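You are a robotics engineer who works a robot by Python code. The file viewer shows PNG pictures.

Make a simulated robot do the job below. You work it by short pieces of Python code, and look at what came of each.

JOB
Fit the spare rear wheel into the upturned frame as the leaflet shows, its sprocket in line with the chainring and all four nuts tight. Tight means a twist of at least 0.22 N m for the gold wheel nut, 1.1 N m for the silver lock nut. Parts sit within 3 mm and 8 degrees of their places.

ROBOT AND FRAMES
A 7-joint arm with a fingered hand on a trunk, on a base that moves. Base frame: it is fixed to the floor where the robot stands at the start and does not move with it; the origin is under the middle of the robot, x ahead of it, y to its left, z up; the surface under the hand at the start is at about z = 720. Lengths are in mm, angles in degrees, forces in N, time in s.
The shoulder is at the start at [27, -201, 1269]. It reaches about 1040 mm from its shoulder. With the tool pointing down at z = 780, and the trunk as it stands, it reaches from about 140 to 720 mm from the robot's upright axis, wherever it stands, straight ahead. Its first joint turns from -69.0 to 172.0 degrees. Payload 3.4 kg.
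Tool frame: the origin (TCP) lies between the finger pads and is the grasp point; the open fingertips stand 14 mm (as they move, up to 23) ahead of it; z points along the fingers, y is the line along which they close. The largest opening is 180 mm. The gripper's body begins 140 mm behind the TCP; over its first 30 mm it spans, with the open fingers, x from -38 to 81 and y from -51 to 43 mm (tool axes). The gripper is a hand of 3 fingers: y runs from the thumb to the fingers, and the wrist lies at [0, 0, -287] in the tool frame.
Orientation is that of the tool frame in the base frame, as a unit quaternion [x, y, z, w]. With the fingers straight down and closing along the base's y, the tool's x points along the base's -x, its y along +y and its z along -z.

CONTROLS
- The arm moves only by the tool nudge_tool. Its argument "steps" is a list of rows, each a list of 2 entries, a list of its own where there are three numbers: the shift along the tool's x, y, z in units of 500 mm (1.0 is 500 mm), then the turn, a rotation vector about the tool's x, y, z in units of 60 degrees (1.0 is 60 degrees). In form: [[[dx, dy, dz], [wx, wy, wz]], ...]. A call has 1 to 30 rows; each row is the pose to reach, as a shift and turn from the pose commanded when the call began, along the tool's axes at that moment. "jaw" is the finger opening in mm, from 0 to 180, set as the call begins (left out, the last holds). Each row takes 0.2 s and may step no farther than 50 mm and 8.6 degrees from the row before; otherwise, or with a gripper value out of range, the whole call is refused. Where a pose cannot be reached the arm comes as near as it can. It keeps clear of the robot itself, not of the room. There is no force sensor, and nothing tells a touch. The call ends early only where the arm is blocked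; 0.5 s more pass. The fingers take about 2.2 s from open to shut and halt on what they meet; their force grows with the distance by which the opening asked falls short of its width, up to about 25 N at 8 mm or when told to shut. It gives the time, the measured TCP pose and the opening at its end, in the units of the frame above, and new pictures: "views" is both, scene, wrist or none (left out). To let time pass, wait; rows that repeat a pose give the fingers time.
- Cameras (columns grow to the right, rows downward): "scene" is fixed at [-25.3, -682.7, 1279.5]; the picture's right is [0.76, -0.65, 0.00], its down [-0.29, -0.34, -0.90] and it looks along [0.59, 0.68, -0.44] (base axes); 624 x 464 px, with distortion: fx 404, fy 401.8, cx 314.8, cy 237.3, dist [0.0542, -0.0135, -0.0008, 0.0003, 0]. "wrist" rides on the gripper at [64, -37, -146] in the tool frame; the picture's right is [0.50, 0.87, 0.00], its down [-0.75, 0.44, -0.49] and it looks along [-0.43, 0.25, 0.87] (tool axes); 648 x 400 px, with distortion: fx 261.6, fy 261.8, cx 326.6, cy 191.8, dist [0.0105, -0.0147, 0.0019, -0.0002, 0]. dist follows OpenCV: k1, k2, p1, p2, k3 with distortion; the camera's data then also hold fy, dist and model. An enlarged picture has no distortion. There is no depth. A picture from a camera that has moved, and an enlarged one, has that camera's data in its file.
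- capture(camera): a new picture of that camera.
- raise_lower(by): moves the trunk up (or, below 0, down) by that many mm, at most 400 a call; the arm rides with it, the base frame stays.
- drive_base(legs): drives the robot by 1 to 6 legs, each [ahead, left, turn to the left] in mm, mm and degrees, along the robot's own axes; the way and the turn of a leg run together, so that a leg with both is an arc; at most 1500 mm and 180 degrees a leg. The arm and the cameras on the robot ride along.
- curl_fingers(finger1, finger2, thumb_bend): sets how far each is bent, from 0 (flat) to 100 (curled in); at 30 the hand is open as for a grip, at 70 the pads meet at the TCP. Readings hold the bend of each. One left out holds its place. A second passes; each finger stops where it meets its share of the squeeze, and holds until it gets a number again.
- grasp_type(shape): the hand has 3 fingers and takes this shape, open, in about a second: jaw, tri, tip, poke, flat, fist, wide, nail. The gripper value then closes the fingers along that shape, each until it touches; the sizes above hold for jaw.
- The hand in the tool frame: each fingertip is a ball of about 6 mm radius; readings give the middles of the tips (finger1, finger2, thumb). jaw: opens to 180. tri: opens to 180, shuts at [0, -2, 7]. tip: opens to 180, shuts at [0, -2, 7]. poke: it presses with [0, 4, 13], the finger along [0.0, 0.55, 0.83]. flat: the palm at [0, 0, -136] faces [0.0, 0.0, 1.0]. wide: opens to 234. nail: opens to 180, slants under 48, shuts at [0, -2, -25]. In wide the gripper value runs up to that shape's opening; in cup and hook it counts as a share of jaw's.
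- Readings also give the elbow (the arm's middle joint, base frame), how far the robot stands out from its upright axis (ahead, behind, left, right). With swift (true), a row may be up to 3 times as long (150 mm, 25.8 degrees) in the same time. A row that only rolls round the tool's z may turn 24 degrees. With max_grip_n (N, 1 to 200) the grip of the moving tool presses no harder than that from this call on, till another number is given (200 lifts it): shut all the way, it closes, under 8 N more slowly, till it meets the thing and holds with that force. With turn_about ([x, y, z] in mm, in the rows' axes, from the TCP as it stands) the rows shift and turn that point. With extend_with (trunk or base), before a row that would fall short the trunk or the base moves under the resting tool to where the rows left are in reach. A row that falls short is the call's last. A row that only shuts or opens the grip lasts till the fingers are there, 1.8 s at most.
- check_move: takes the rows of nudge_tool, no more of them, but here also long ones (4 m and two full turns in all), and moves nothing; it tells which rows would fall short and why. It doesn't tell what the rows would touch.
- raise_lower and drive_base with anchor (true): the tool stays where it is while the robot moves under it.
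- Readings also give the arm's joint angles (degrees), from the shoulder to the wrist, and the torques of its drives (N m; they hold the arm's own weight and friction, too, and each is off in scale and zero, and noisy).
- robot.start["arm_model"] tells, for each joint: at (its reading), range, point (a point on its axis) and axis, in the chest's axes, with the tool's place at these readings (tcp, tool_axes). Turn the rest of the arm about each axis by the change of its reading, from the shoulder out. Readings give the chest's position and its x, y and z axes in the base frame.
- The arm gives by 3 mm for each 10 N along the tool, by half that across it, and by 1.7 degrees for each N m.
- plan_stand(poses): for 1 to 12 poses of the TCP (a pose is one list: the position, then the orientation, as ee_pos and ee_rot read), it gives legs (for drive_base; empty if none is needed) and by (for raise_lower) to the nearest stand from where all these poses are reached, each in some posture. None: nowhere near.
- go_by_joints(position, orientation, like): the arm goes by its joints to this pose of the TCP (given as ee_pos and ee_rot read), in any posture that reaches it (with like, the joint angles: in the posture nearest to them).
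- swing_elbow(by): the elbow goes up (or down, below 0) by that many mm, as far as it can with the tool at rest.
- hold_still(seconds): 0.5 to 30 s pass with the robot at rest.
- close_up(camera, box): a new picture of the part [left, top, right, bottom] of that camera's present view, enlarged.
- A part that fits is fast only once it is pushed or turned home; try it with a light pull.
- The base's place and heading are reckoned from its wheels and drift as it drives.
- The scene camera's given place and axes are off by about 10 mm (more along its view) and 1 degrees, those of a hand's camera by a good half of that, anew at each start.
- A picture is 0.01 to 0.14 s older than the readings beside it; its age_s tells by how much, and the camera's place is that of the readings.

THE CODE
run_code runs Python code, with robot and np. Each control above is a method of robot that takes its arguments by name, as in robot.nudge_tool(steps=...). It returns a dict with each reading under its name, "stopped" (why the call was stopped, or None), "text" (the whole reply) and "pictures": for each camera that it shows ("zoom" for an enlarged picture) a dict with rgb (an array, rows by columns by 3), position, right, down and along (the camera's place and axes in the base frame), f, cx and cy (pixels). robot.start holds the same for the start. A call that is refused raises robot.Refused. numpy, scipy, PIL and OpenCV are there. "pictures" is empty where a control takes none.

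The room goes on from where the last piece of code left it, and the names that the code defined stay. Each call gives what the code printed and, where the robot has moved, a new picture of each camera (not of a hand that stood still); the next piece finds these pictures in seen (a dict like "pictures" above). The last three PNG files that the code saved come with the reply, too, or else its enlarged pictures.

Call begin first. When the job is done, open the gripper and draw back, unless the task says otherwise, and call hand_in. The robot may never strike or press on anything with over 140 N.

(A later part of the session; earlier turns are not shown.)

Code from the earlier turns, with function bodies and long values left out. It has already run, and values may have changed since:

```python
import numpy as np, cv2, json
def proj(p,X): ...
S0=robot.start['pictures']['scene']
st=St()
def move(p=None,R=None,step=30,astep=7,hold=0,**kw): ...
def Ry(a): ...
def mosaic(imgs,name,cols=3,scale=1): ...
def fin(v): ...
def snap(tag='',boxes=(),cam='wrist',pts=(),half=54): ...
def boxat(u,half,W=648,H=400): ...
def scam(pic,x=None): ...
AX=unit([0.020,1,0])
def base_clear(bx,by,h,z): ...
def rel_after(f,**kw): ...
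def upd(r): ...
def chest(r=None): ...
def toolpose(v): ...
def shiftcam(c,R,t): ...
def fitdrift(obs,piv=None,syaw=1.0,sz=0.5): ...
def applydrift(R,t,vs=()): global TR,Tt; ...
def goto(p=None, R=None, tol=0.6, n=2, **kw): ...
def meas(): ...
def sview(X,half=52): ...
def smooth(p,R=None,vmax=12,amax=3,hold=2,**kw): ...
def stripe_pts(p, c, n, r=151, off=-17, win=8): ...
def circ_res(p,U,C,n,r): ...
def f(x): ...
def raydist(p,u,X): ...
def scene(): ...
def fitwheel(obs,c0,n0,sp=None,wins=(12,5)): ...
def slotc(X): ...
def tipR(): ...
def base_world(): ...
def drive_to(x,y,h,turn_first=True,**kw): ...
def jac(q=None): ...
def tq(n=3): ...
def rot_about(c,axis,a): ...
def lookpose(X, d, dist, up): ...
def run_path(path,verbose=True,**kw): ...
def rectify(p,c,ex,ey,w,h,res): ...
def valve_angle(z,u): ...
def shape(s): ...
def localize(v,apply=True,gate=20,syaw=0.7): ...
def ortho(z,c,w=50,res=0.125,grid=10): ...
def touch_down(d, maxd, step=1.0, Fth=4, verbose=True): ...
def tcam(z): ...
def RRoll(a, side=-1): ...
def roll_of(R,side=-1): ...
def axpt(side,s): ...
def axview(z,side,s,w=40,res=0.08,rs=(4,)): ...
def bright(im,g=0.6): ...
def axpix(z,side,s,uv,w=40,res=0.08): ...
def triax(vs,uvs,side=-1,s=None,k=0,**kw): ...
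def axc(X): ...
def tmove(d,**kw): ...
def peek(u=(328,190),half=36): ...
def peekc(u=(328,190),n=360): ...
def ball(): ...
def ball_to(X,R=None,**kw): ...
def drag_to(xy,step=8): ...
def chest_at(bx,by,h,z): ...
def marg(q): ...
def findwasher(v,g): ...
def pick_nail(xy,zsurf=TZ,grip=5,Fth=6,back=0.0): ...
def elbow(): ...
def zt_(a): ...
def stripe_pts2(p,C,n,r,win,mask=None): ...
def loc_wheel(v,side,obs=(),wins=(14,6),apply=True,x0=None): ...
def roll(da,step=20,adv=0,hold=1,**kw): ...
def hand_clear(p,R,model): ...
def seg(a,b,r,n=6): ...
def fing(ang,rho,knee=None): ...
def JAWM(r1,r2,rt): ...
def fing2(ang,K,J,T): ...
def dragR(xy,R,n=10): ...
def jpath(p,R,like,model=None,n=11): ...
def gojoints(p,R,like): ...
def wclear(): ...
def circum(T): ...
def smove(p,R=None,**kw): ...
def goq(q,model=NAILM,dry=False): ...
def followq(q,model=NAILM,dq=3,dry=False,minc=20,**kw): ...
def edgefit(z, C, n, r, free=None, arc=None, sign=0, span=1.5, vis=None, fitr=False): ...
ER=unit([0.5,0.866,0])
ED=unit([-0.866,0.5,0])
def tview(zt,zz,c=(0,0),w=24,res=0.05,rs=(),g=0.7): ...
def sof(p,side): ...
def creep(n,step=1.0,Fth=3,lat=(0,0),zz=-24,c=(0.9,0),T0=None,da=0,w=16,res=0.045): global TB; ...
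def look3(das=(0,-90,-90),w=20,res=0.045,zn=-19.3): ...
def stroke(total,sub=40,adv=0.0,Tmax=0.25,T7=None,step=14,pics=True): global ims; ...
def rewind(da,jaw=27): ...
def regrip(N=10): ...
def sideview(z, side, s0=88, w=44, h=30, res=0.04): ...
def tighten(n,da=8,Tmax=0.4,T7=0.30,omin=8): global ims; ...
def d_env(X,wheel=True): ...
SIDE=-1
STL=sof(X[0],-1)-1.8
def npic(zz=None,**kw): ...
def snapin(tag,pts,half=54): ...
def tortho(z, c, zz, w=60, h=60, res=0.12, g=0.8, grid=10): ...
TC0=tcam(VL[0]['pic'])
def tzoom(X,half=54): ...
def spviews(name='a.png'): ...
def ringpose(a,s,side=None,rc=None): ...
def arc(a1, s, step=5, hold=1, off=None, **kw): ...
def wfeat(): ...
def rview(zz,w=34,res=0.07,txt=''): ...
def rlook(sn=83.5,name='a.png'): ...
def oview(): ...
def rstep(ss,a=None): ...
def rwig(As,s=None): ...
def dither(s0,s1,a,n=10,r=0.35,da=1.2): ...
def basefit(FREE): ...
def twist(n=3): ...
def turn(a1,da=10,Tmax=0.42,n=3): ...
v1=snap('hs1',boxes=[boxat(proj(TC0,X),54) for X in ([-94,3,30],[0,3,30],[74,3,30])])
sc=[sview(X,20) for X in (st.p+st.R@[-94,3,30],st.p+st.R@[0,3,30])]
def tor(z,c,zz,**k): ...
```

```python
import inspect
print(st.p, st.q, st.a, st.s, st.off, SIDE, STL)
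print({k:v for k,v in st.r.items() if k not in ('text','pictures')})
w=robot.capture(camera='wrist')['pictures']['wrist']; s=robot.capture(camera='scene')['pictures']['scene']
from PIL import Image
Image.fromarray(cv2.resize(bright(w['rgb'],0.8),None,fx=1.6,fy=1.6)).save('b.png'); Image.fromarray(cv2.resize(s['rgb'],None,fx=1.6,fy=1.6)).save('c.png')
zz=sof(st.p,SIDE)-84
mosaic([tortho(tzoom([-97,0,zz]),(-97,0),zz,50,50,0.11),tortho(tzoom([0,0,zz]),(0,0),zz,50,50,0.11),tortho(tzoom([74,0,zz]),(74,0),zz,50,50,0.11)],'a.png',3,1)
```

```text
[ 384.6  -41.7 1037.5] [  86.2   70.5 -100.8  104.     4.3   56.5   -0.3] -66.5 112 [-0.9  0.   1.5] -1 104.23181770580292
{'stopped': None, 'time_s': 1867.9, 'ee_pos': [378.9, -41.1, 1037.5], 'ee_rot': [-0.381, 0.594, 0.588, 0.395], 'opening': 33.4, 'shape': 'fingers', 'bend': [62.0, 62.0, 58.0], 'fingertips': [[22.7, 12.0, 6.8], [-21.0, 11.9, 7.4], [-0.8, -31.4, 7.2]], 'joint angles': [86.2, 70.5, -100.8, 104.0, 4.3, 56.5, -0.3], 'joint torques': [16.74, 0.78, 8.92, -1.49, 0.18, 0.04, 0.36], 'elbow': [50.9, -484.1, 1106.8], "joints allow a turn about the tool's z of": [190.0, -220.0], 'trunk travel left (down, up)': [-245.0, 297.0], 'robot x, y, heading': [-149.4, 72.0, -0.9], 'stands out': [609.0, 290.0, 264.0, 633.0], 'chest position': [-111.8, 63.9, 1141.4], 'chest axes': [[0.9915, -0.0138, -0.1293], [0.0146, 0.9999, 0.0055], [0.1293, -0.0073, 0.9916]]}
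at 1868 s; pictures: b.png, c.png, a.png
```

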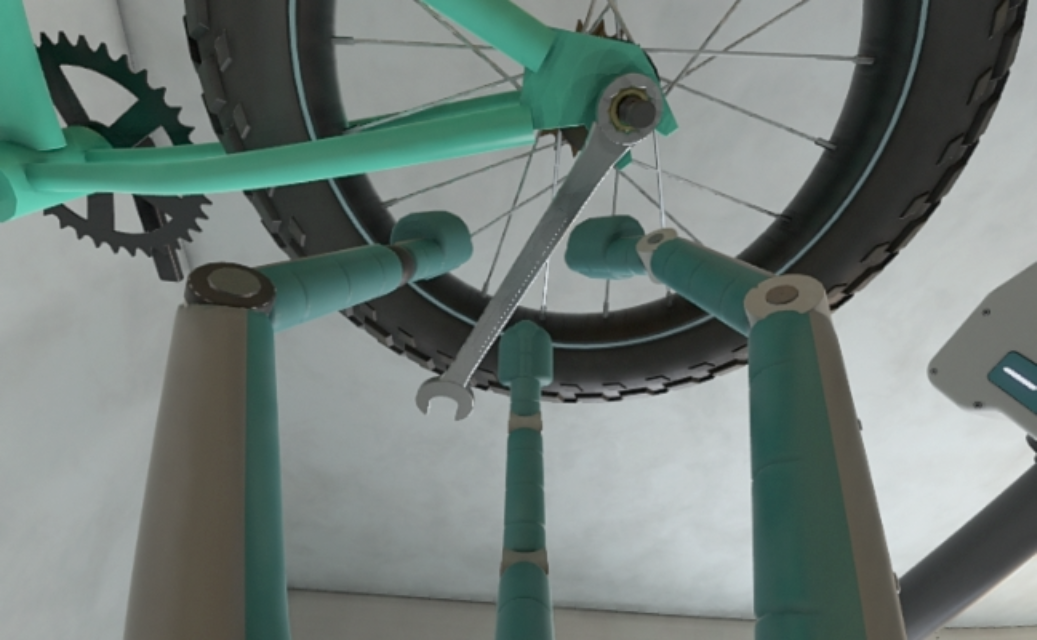

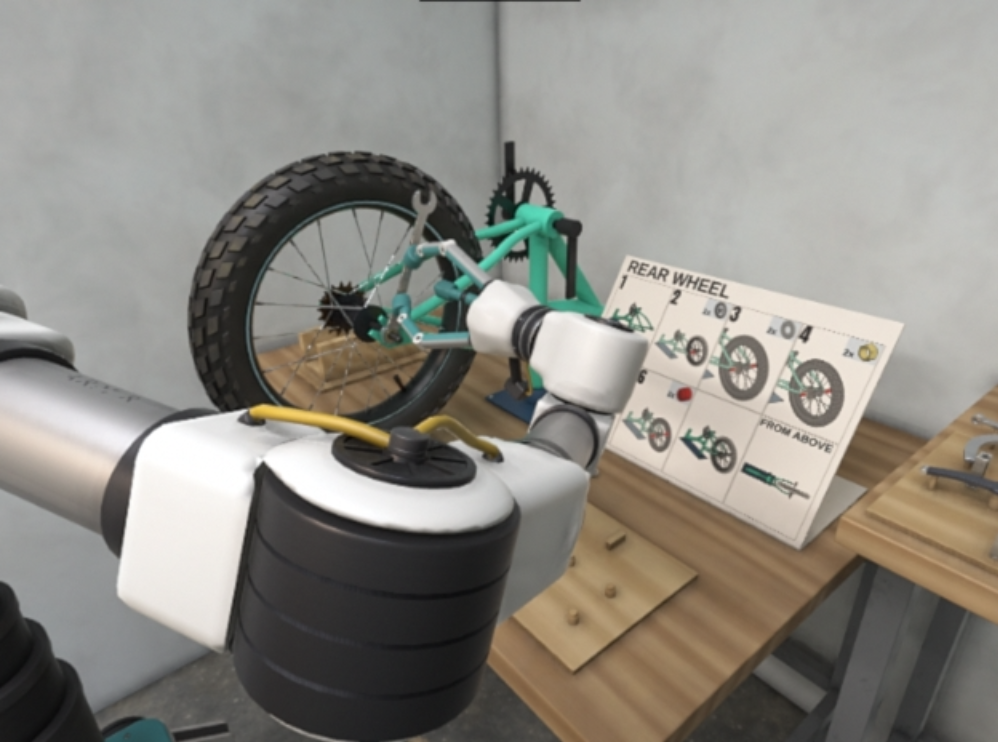

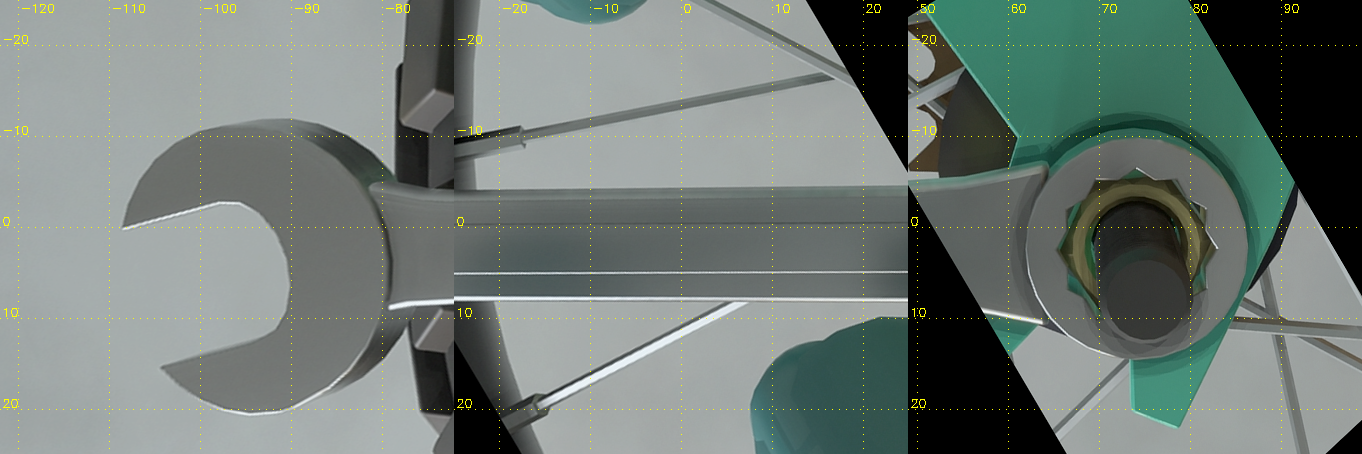

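```python
p,R=ringpose(-66.5,112); smove(p+st.off+R@np.array([0,4.5,0]),R,hold=1,verbose=False)
p,R=ringpose(-66.5,97); smove(p+st.off+R@np.array([0,4.5,0]),R,step=6,hold=2,verbose=False)
s=sof(st.p,SIDE); print(s); zz=s-83.5
mosaic([tortho(tzoom([-97,0,zz]),(-97,0),zz,50,50,0.11),tortho(tzoom([0,0,zz]),(0,0),zz,60,50,0.11)[:,45:500],tortho(tzoom([74,0,zz]),(74,0),zz,50,50,0.11)],'a.png',3,1)
```

```text
clear 70 (2, 'scam') elbow [  55. -486. 1103.]
  clear 75 (2, 'scam') elbow [  62. -487. 1101.]
98.29554427395239
Traceback (most recent call last):
  File "code254", line 4, in <module>
    mosaic([tortho(tzoom([-97,0,zz]),(-97,0),zz,50,50,0.11),tortho(tzoom([0,0,zz]),(0,0),zz,60,50,0.11)[:,45:500],tortho(tzoom([74,0,zz]),(74,0),zz,50,50,0.11)],'a.png',3,1)
    ~~~~~~^^^^^^^^^^^^^^^^^^^^^^^^^^^^^^^^^^^^^^^^^^^^^^^^^^^^^^^^^^^^^^^^^^^^^^^^^^^^^^^^^^^^^^^^^^^^^^^^^^^^^^^^^^^^^^^^^^^^^^^^^^^^^^^^^^^^^^^^^^^^^^^^^^^^^^^^^^^^^^^^^^^
  File "code8", line 13, in mosaic
    for i,im in enumerate(imgs): M[i//cols*h:i//cols*h+im.shape[0],i%cols*w:i%cols*w+im.shape[1]]=im[:h,:w]
                                 ~^^^^^^^^^^^^^^^^^^^^^^^^^^^^^^^^^^^^^^^^^^^^^^^^^^^^^^^^^^^^^^^
ValueError: could not broadcast input array from shape (454,454,3) into shape (454,455,3)
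at 1870 s; pictures: scene, wrist, 2721_zoom.png, 2722_zoom.png, 2723_zoom.png
```

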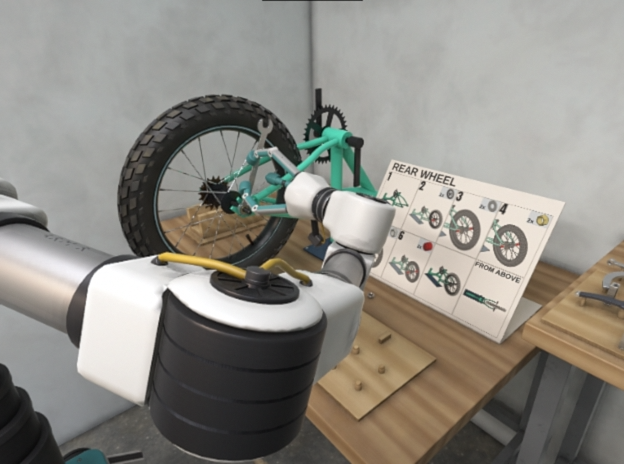

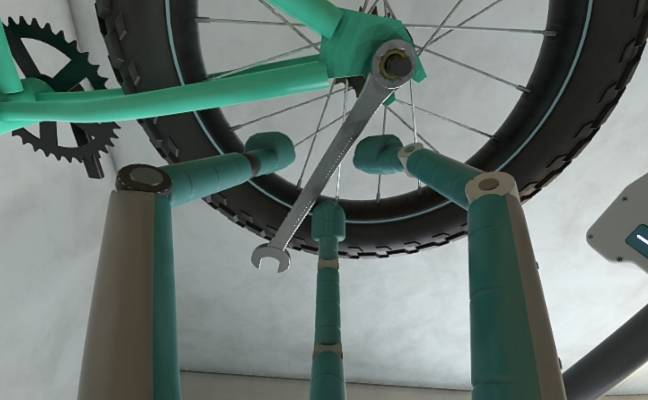

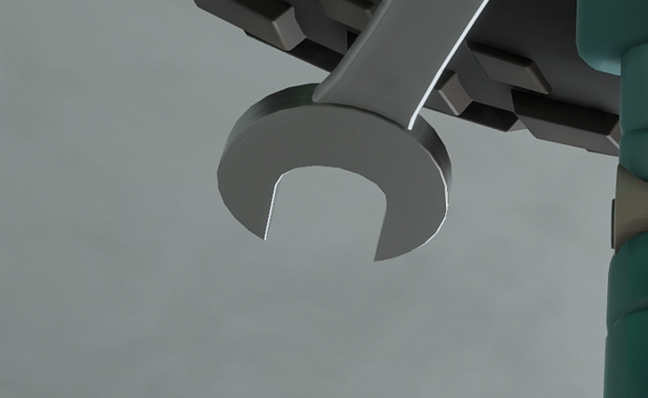

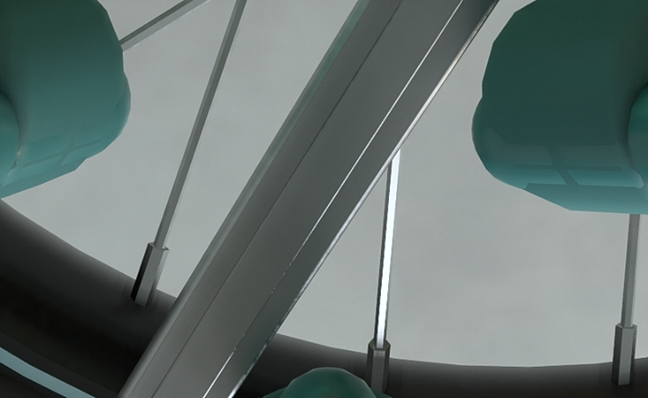

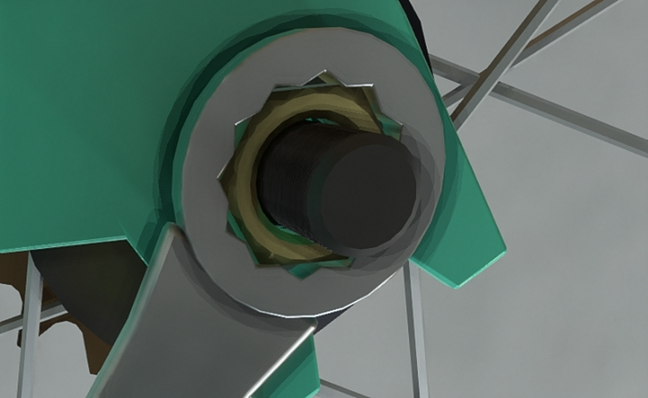

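```python
def sp3(zz,zb=None,zo=None,y=0,name='a.png'):
    zb=zz+2 if zb is None else zb; zo=zz+1 if zo is None else zo
    mosaic([tortho(tzoom([-97,y,zo]),(-97,y),zo,56,56,0.125),tortho(tzoom([0,y,zb]),(0,y),zb,56,56,0.125),tortho(tzoom([74,y,zz]),(74,y),zz,56,56,0.125)],name,3,1)
s=sof(st.p,SIDE); sp3(s-85)
```

```text
at 1870 s; pictures: a.png
```

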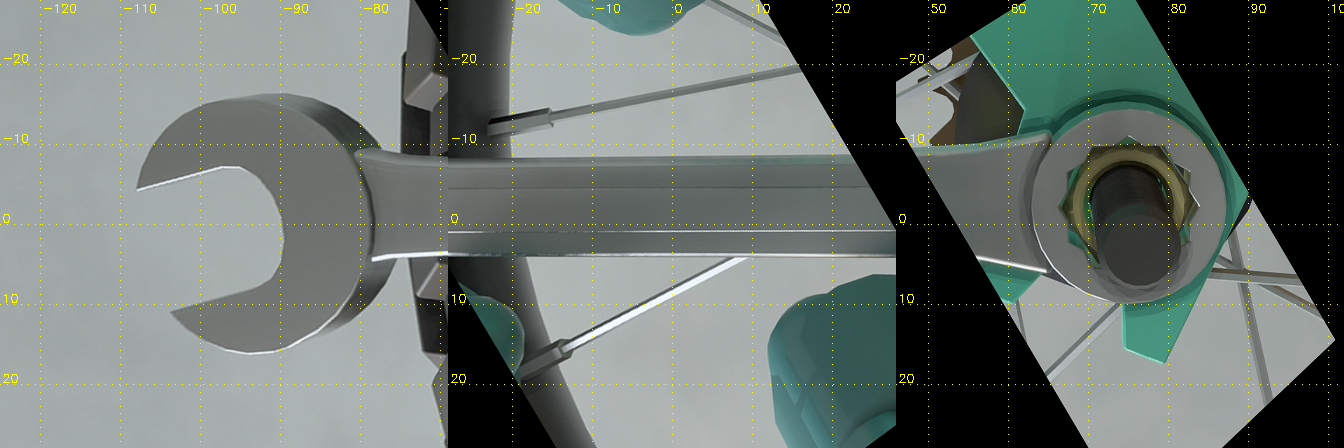

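```python
p,R=ringpose(-66.5,87.5); smove(p+st.off+R@np.array([0,4.5,0]),R,step=3,hold=2,verbose=False)
s=sof(st.p,SIDE); print(s,(st.p-st.cp).round(1)); sp3(s-85)
a=st.a; print(twist(3))
```

```text
clear 78 (2, 'scam') elbow [  67. -485. 1106.]
87.21228249885299 [-0.8  0.3 -1. ]
(np.float64(0.0036522354946087188), np.float64(1.4879335875706272), np.float64(-0.1518217698334481), np.float64(-0.01098964054749554))
at 1872 s; pictures: scene, wrist, a.png
```

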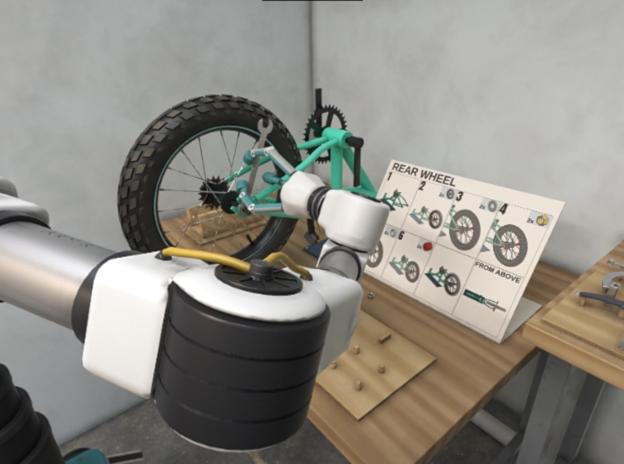

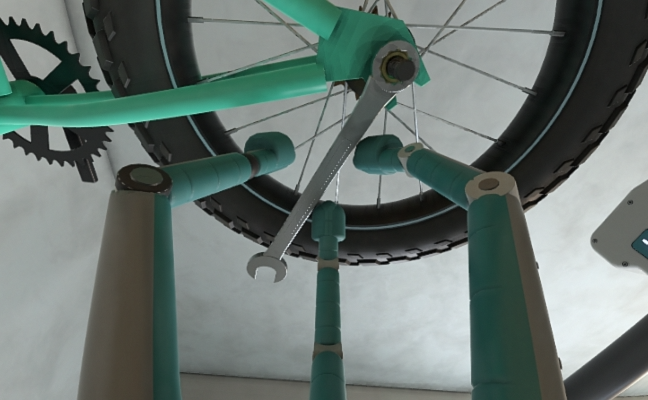

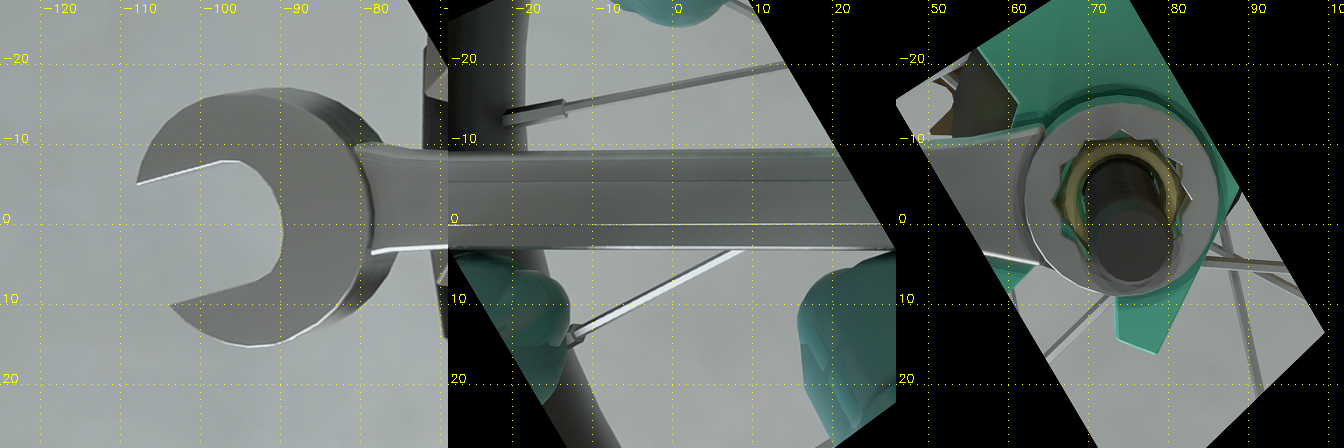

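```python
p,R=ringpose(-66.5,88.3); smove(p+st.off+R@np.array([0,2.5,0]),R,step=3,hold=2,max_grip_n=8,verbose=False)
ims=[]
def bview(zb=3.5,txt=''):
    im=tortho(tzoom([0,2,4]),(0,2),zb,64,48,0.15); cv2.putText(im,txt,(40,im.shape[0]-8),0,0.6,(255,255,0),2); return im
ims.append(bview(txt='open'))
for tb in (63,66,68):
    upd(robot.curl_fingers(thumb_bend=tb)); print(tb,st.r['fingertips'],st.r['bend'],np.round(twist(1),2)); ims.append(bview(txt=str(tb)))
mosaic(ims,'b.png',2,1); print(sof(st.p,SIDE)); sp3(1.5,3.5,2.5)
```

```text
clear 79 (2, 'scam') elbow [  65. -485. 1106.]
63 [[22.7, 12.0, 6.8], [-21.0, 11.9, 7.4], [-0.3, -21.5, 7.4]] [62.0, 62.0, 63.0] [ 0.   1.2 -0.3  0. ]
66 [[22.7, 12.0, 6.8], [-21.0, 11.9, 7.4], [-0.5, -15.5, 6.9]] [62.0, 62.0, 66.0] [ 0.   1.2 -0.3 -0. ]
68 [[19.1, 11.7, 7.6], [-21.0, 11.9, 7.4], [0.6, -10.7, 6.2]] [62.0, 62.0, 67.0] [-0.1  1.1  0.3 -0. ]
88.97040227468254
at 1876 s; pictures: scene, wrist, b.png, a.png
```

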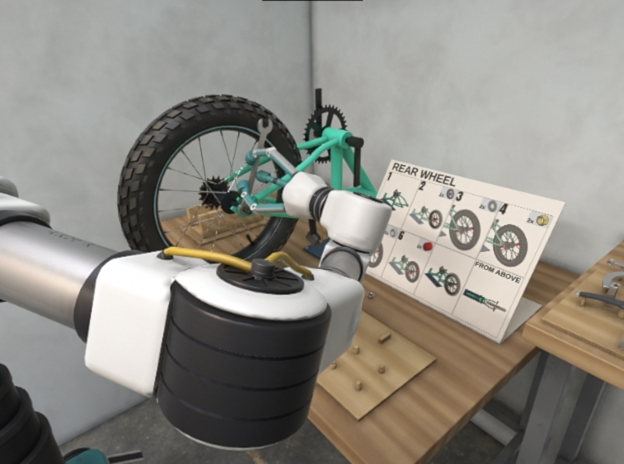

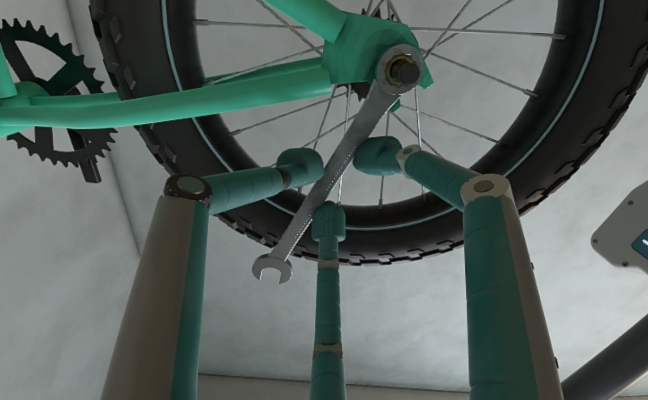

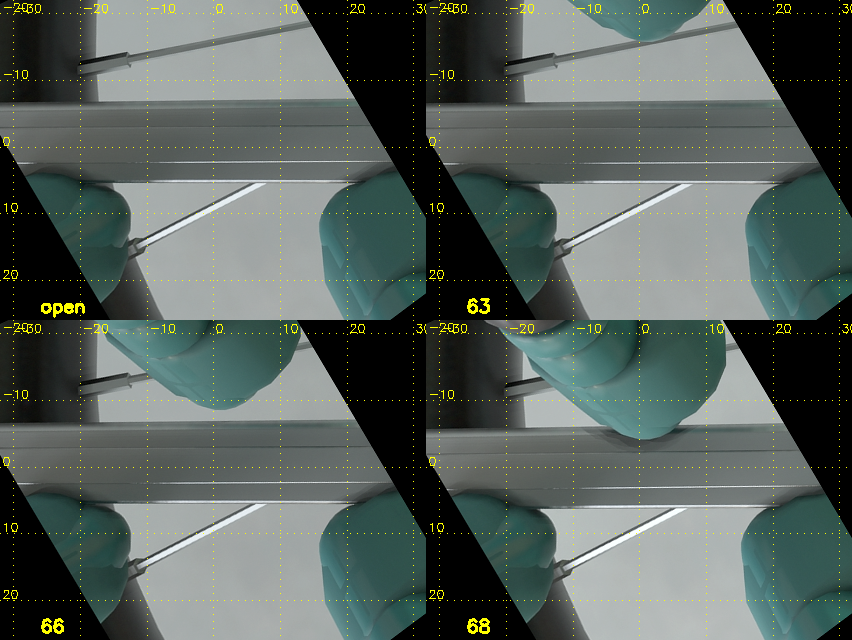

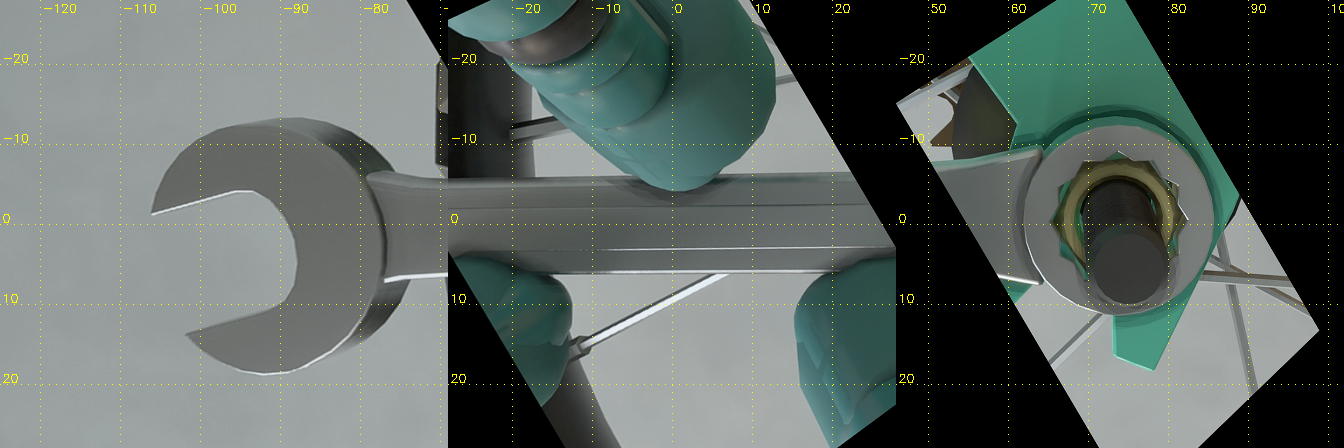

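```python
p,R=ringpose(-66.5,88.3); smove(p+st.off+R@np.array([0,1.2,0]),R,step=3,hold=2,verbose=False)
ims=[]
for tb in (70,72):
    upd(robot.curl_fingers(thumb_bend=tb)); print(tb,st.r['fingertips'],st.r['bend'],np.round(twist(3),2)); ims.append(bview(txt=str(tb)))
mosaic(ims,'b.png',2,1); print(sof(st.p,SIDE)); sp3(1.5,3.5,2.5)
```

```text
clear 79 (2, 'scam') elbow [  65. -483. 1104.]
70 [[21.7, 11.7, 7.6], [-21.6, 12.1, 7.0], [0.3, -9.1, 8.1]] [62.0, 62.0, 70.0] [ 0.1  1.8 -0.3  0. ]
72 [[20.9, 13.2, 8.0], [-21.4, 14.1, 7.1], [0.5, -7.5, 6.4]] [62.0, 62.0, 69.0] [-0.   1.   0.6  0. ]
89.53113977393693
at 1882 s; pictures: scene, wrist, b.png, a.png
```

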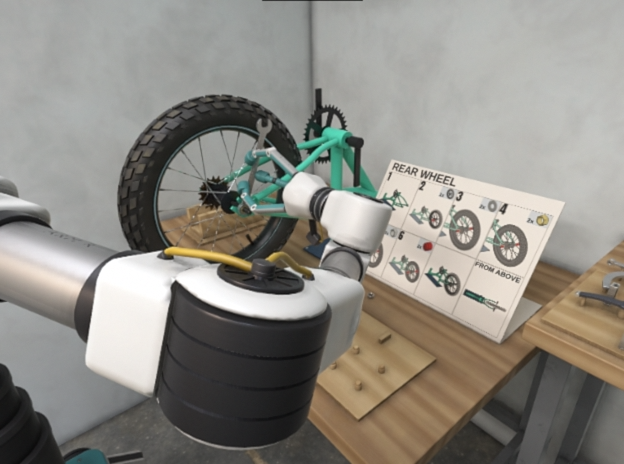

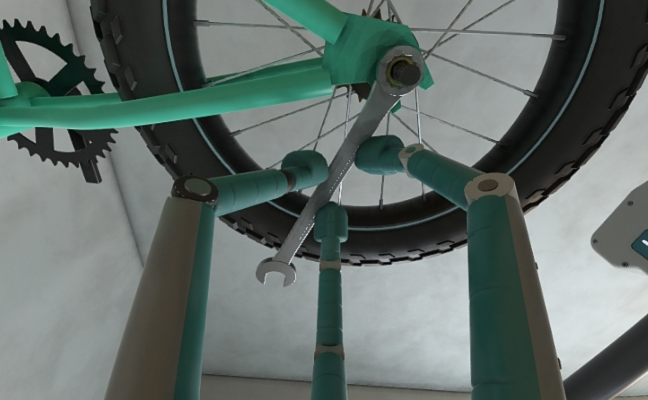

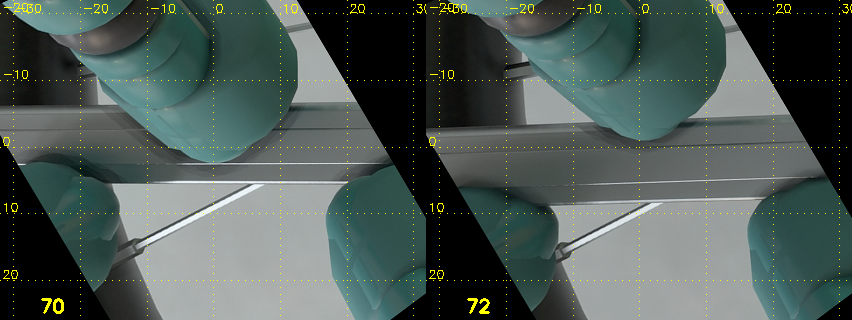

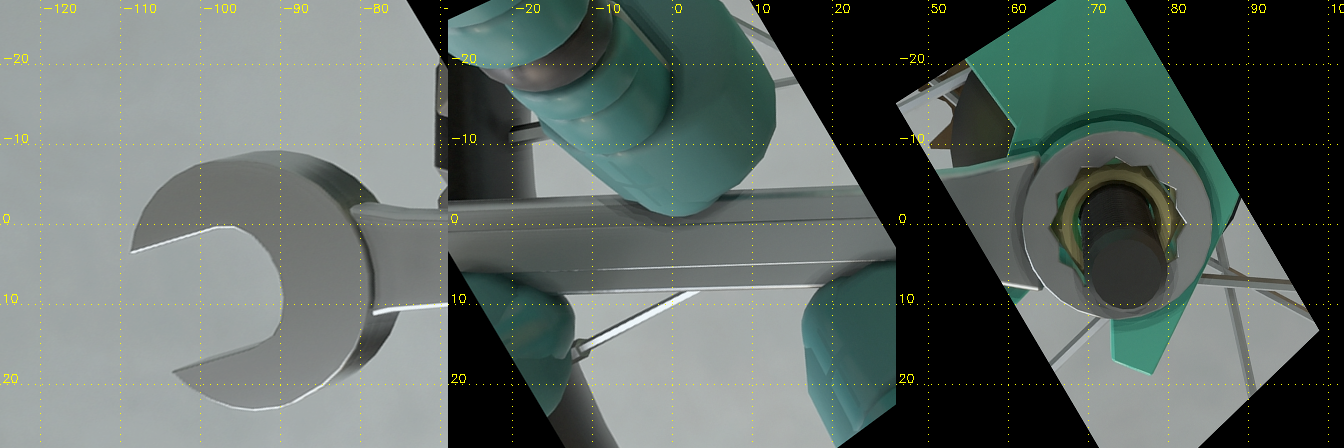

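```python
p,R=ringpose(-66.5,88.3); st.off=st.cp-p; st.s=88.3; st.a=-66.5; print(st.off)
def pull(ss,da=1.0,r=0.35,n=8):
    A=[];B=[]
    for s in ss:
        dither(st.s,s,st.a,n=n,r=r,da=da); sm=sof(st.p,SIDE); t=twist(1)
        A.append(rview(1.5,34,0.1,'%.1f/%.1f'%(sm,s))); B.append(tortho(tzoom([-97,6,3],40),(-97,6),2.5,34,34,0.1,0.8,5)); print(round(sm,1),np.round(t,2),st.r['fingertips'])
    mosaic(A+B,'a.png',len(A),1)
pull([89.5,90.7,92])
```

```text
[-2.  0.  2.]
90.9 [0.  1.5 0.1 0. ] [[22.6, 12.6, 8.1], [-21.4, 14.1, 7.1], [0.6, -7.8, 7.1]]
92.0 [-0.1 -0.8  0.1 -0. ] [[22.6, 12.6, 8.1], [-21.4, 14.1, 7.1], [0.6, -7.8, 7.1]]
92.5 [ 0.   1.3 -0.1  0. ] [[22.6, 12.6, 8.1], [-21.4, 14.1, 7.1], [0.6, -7.8, 7.1]]
at 1888 s; pictures: scene, wrist, a.png
```

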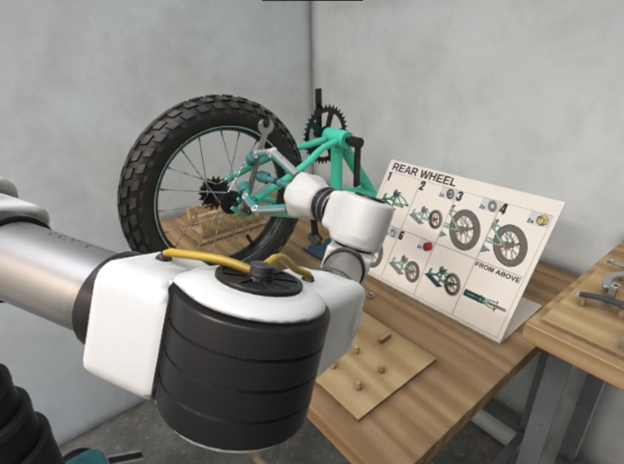

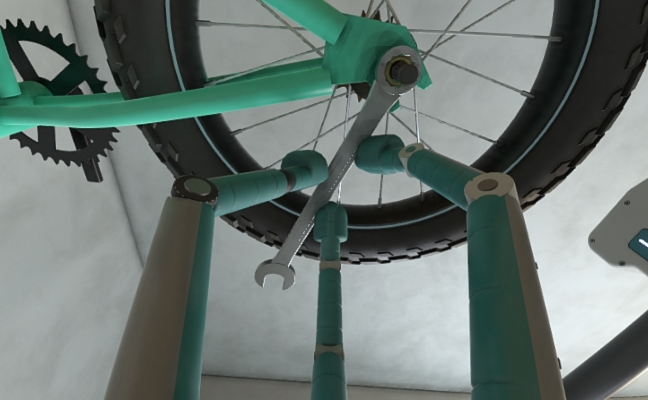

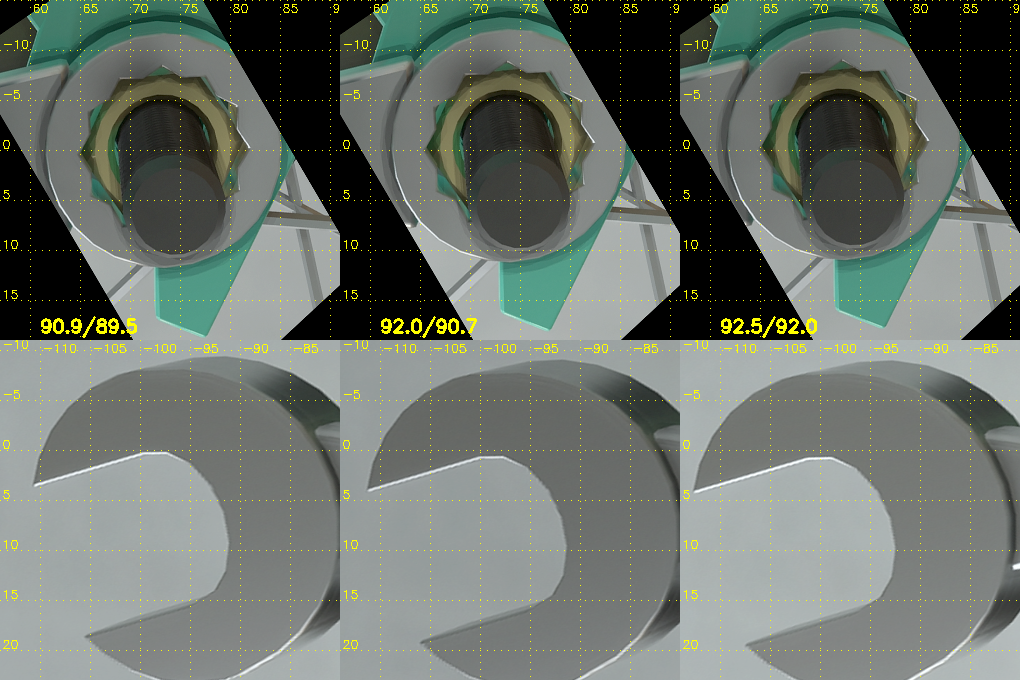

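```python
st.th=0.0
def rp(a,s,th):
    p,R=ringpose(a,s); c=np.array([0,0,6.]); R2=R@Ry(th); return p+st.off+R@c-R2@c,R2
def lead(s1,th1,n=8,r=0.3,da=0.8):
    path=[]; s0,th0=st.s,st.th
    for t in range(n):
        f=min(1,(t+1)/(n-2)); p,R=rp(st.a+da*np.sin(t*0.9),s0+(s1-s0)*f,th0+(th1-th0)*f)
        path.append((p+R@np.array([r*np.cos(t*1.3),r*np.sin(t*1.3),0]),R))
    path+=[rp(st.a,s1,th1)]*2; run_path(path,verbose=False); st.s,st.th=s1,th1
def leads(L,**kw):
    A=[];B=[]
    for s,th in L:
        lead(s,th,**kw); sm=sof(st.p,SIDE); t=twist(1)
        A.append(rview(1.5,34,0.1,'%.1f/%.1f th%.1f'%(sm,s,th))); B.append(tortho(tzoom([-97,6,3],40),(-97,6),2.5,34,34,0.1,0.8,5)); print(round(sm,1),np.round(t,2),st.r['fingertips'])
    mosaic(A+B,'a.png',len(A),1)
leads([(88.5,0),(88.5,2),(89.5,4)])
```

```text
89.6 [0.  1.4 0.6 0.1] [[22.6, 12.6, 8.1], [-21.4, 14.1, 7.1], [0.6, -7.8, 7.1]]
88.1 [0. 0. 0. 0.] [[22.6, 12.6, 8.1], [-21.4, 14.1, 7.1], [0.6, -7.8, 7.1]]
90.4 [ 0.1  0.3 -0.3  0. ] [[23.3, 11.4, 8.5], [-21.4, 14.1, 7.1], [0.6, -7.8, 7.1]]
at 1894 s; pictures: scene, wrist, a.png
```

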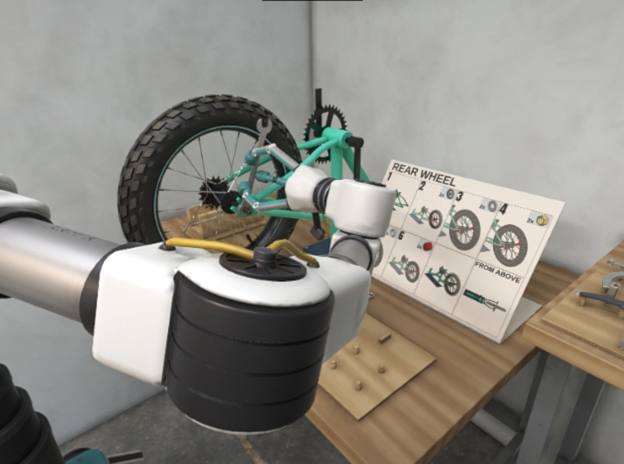

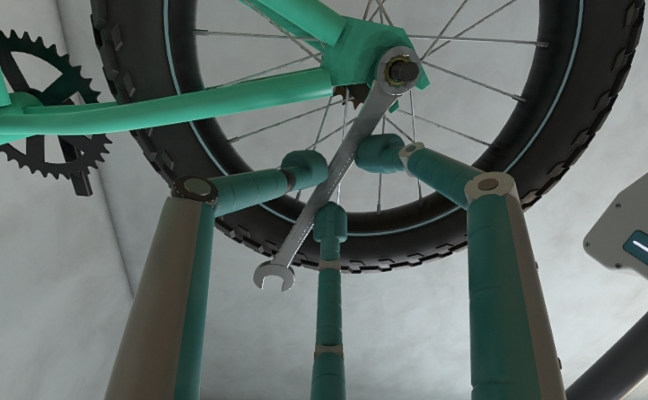

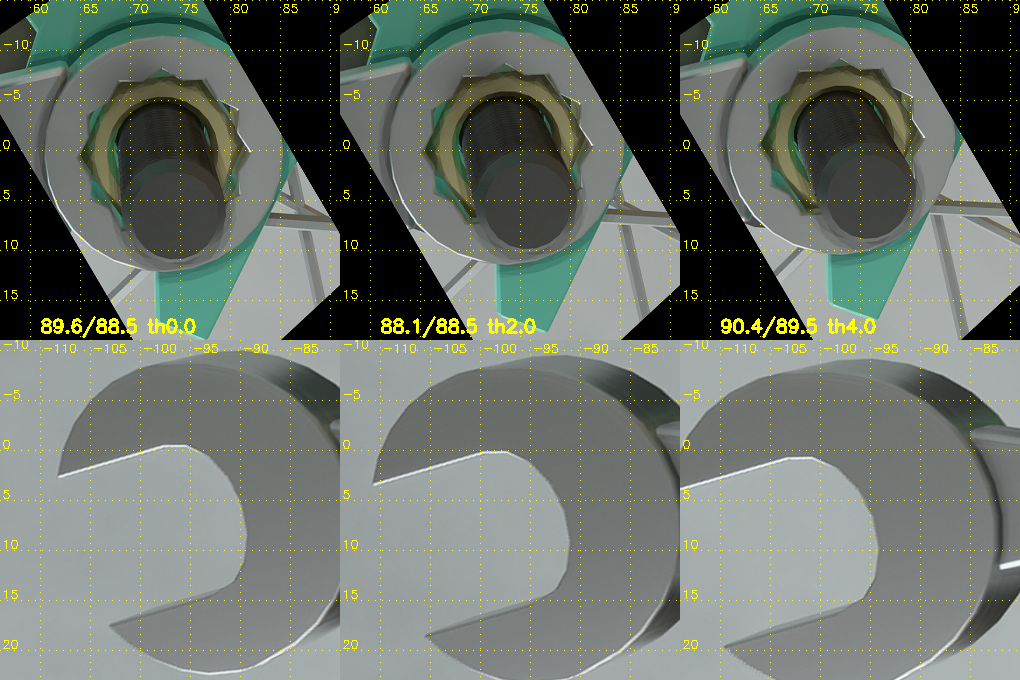

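```python
def leads(L,**kw):
    A=[];B=[]
    for s,th in L:
        lead(s,th,**kw); sm=sof(st.p,SIDE); t=twist(1)
        A.append(rview(1.5,34,0.1,'%.1f/%.1f th%.1f'%(sm,s,th))); B.append(tortho(tzoom([-103,6,3],40),(-103,6),2.5,34,34,0.1,0.8,5)); print(round(sm,1),np.round(t,2),st.r['fingertips'])
    mosaic(A+B,'a.png',len(A),1)
leads([(90.8,4),(92.1,4),(93.4,4)])
```

```text
91.2 [ 0.1  1.6 -0.4  0. ] [[20.1, 12.9, 7.7], [-20.4, 14.2, 8.5], [0.2, -3.3, 5.0]]
93.2 [-0.   0.3 -0.5 -0.1] [[20.0, 13.5, 7.1], [-21.7, 11.4, 8.4], [-0.7, -4.1, 6.3]]
93.8 [ 0.1  0.7 -0.3  0.1] [[20.0, 13.5, 7.1], [-21.5, 12.2, 7.3], [-0.5, -1.8, 5.6]]
at 1901 s; pictures: scene, wrist, a.png
```

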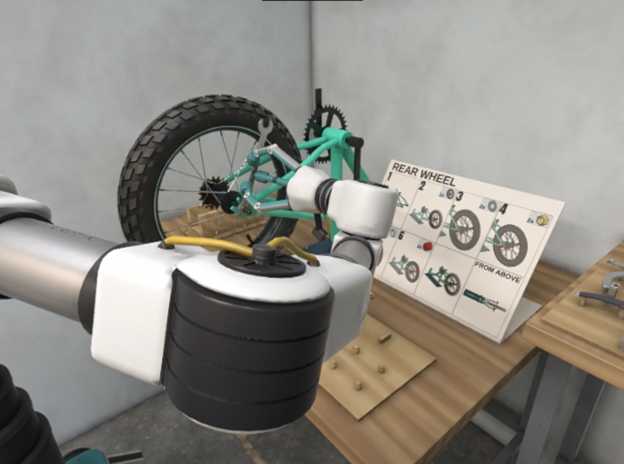

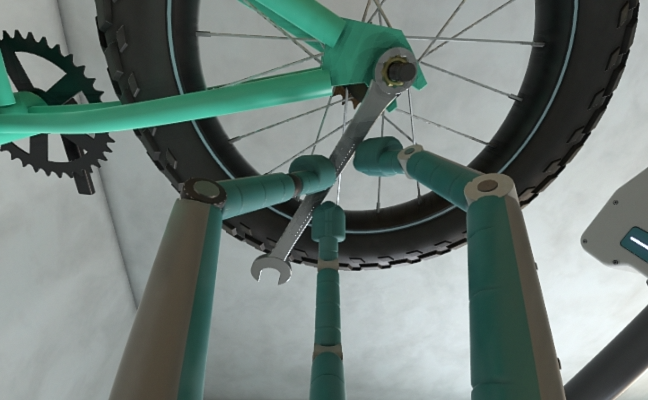

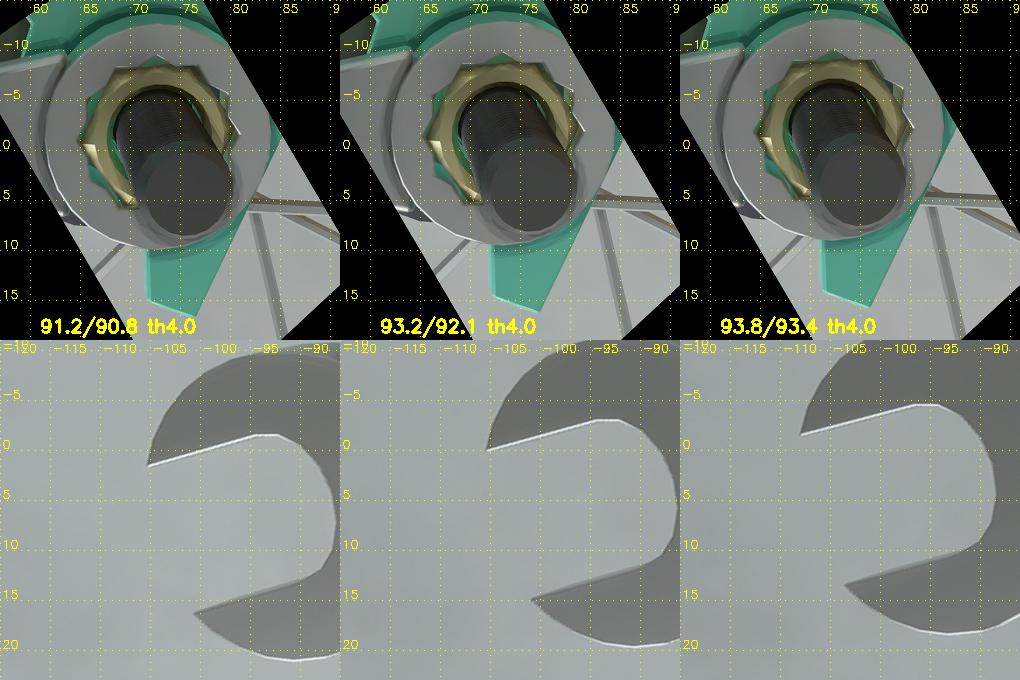

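```python
upd(robot.curl_fingers(thumb_bend=60)); print(st.r['fingertips'])
c=sview(st.p+st.R@np.array([0,0,-10]),52); print(c.keys() if isinstance(c,dict) else type(c))
z=robot.close_up(camera='scene',box=[int(round(x)) for x in boxat(proj(scam(S0),st.p+st.R@np.array([0,0,-10])),52,624,464)])['pictures']['zoom']
Image.fromarray(cv2.resize(bright(z['rgb'],0.8),None,fx=1.6,fy=1.6,interpolation=cv2.INTER_CUBIC)).save('b.png')
z=robot.close_up(camera='wrist',box=[230,100,440,260])['pictures']['zoom']
Image.fromarray(cv2.resize(bright(z['rgb'],0.7),None,fx=1.6,fy=1.6,interpolation=cv2.INTER_CUBIC)).save('c.png')
sp3(8,7,4)
```

```text
[[20.0, 13.5, 7.1], [-21.5, 12.2, 7.3], [0.7, -21.7, 6.6]]
dict_keys(['position', 'right', 'down', 'along', 'f', 'cx', 'cy', 'age_s', 'rgb'])
at 1903 s; pictures: scene, wrist, b.png, c.png, a.png
```

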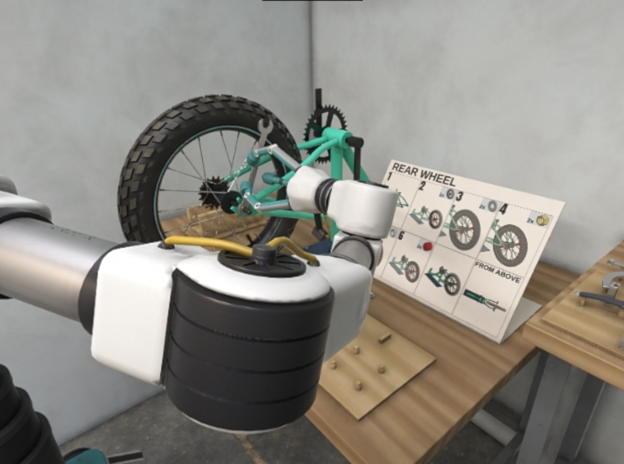

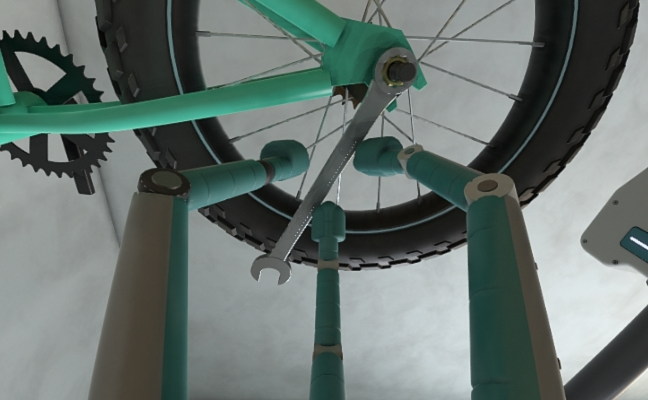

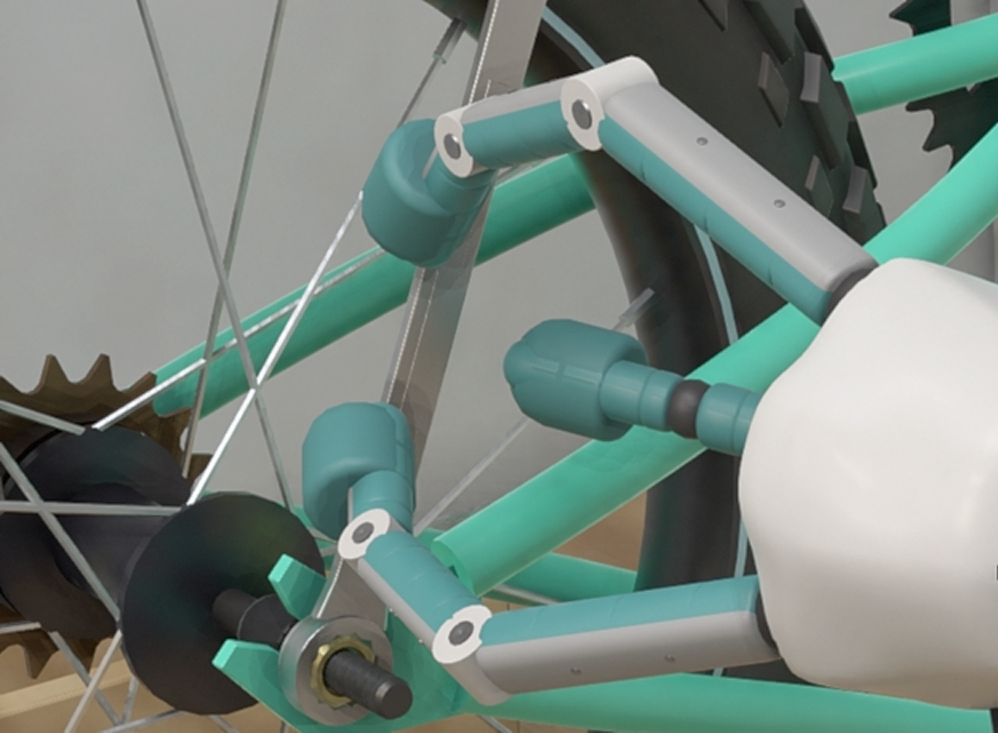

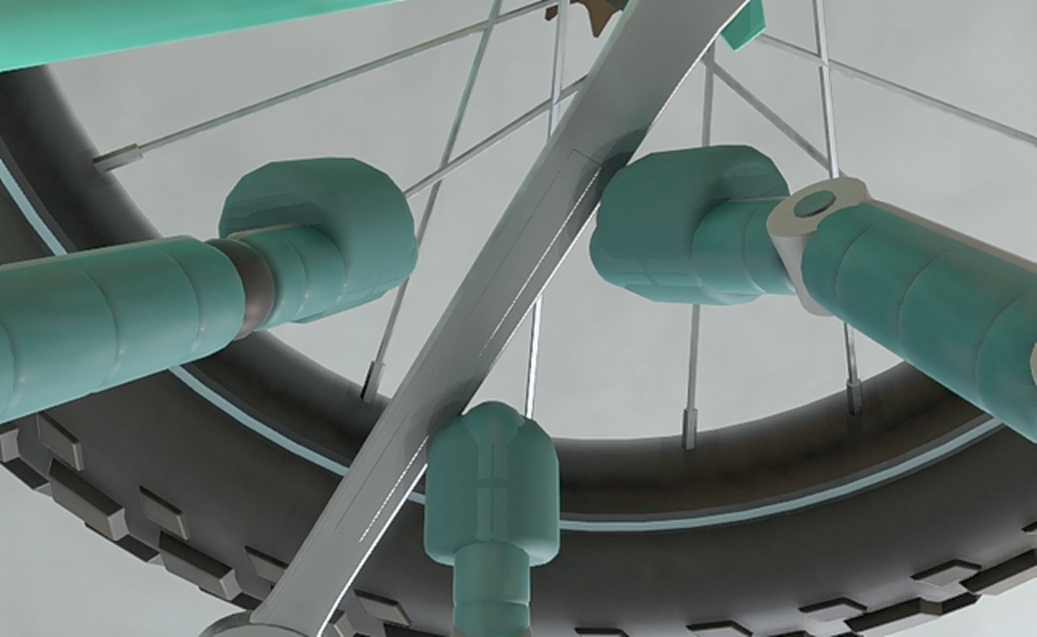

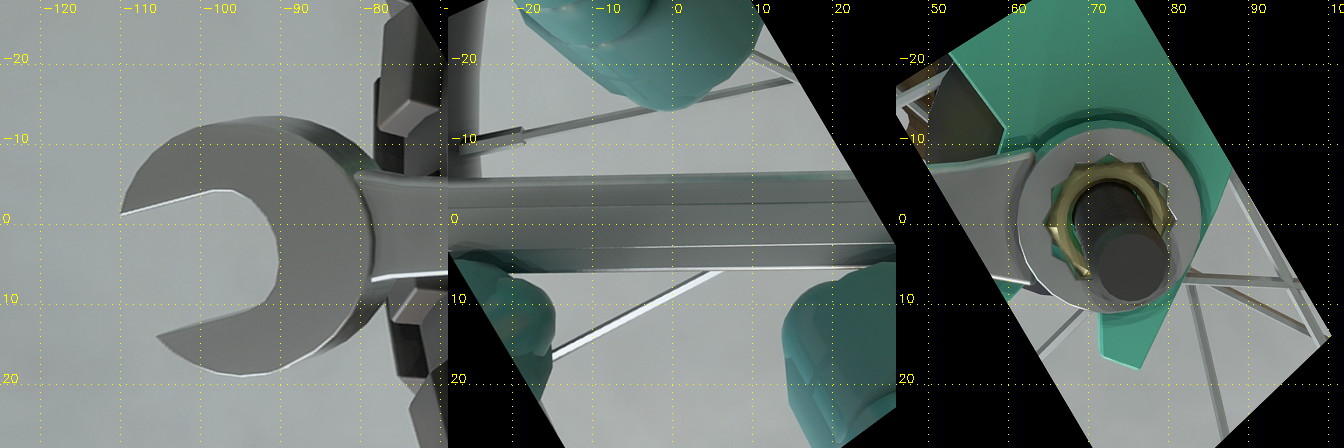

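```python
tmove([0,4,0],hold=1,verbose=False)
smove(st.cp+SIDE*AX*40,step=10,hold=1,max_grip_n=200,verbose=False)
st.th=0
print(ER,ED)
shape('jaw'); move(jaw=50,hold=3,verbose=False)
smove(axpt(-1,135),RRoll(23.5,-1),hold=2,verbose=False); print(st.q,st.r['fingertips'],wclear())
def rgview(zz,w=60,res=0.12,txt='',half=54):
    im=tortho(tzoom([0,0,zz],half),(0,0),zz,w,w,res,0.7,10 if w>40 else 5); cv2.putText(im,txt,(40,im.shape[0]-8),0,0.6,(255,255,0),2); return im
s=sof(st.p,SIDE); mosaic([rgview(s-85-2,txt='ring back'),rgview(s-104.2-2,txt='tip')],'a.png',2,1)
```

```text
clear 65 (2, 'scam') elbow [  48. -492. 1111.]
[0.5 0.9 0. ] [-0.9  0.5  0. ]
  clear 54 (2, 'scam') elbow [  43. -496. 1113.]
[  94.8   73.1 -120.8  106.1   10.    58.9   75.9] [[26.9, 15.7, 7.2], [-27.5, 16.0, 7.4], [-0.7, -30.7, 6.2]] {'tire': 362, 'table': 187, 'axle': 259, 'stays': 297, 'stand': 682}
at 1911 s; pictures: scene, wrist, a.png
```

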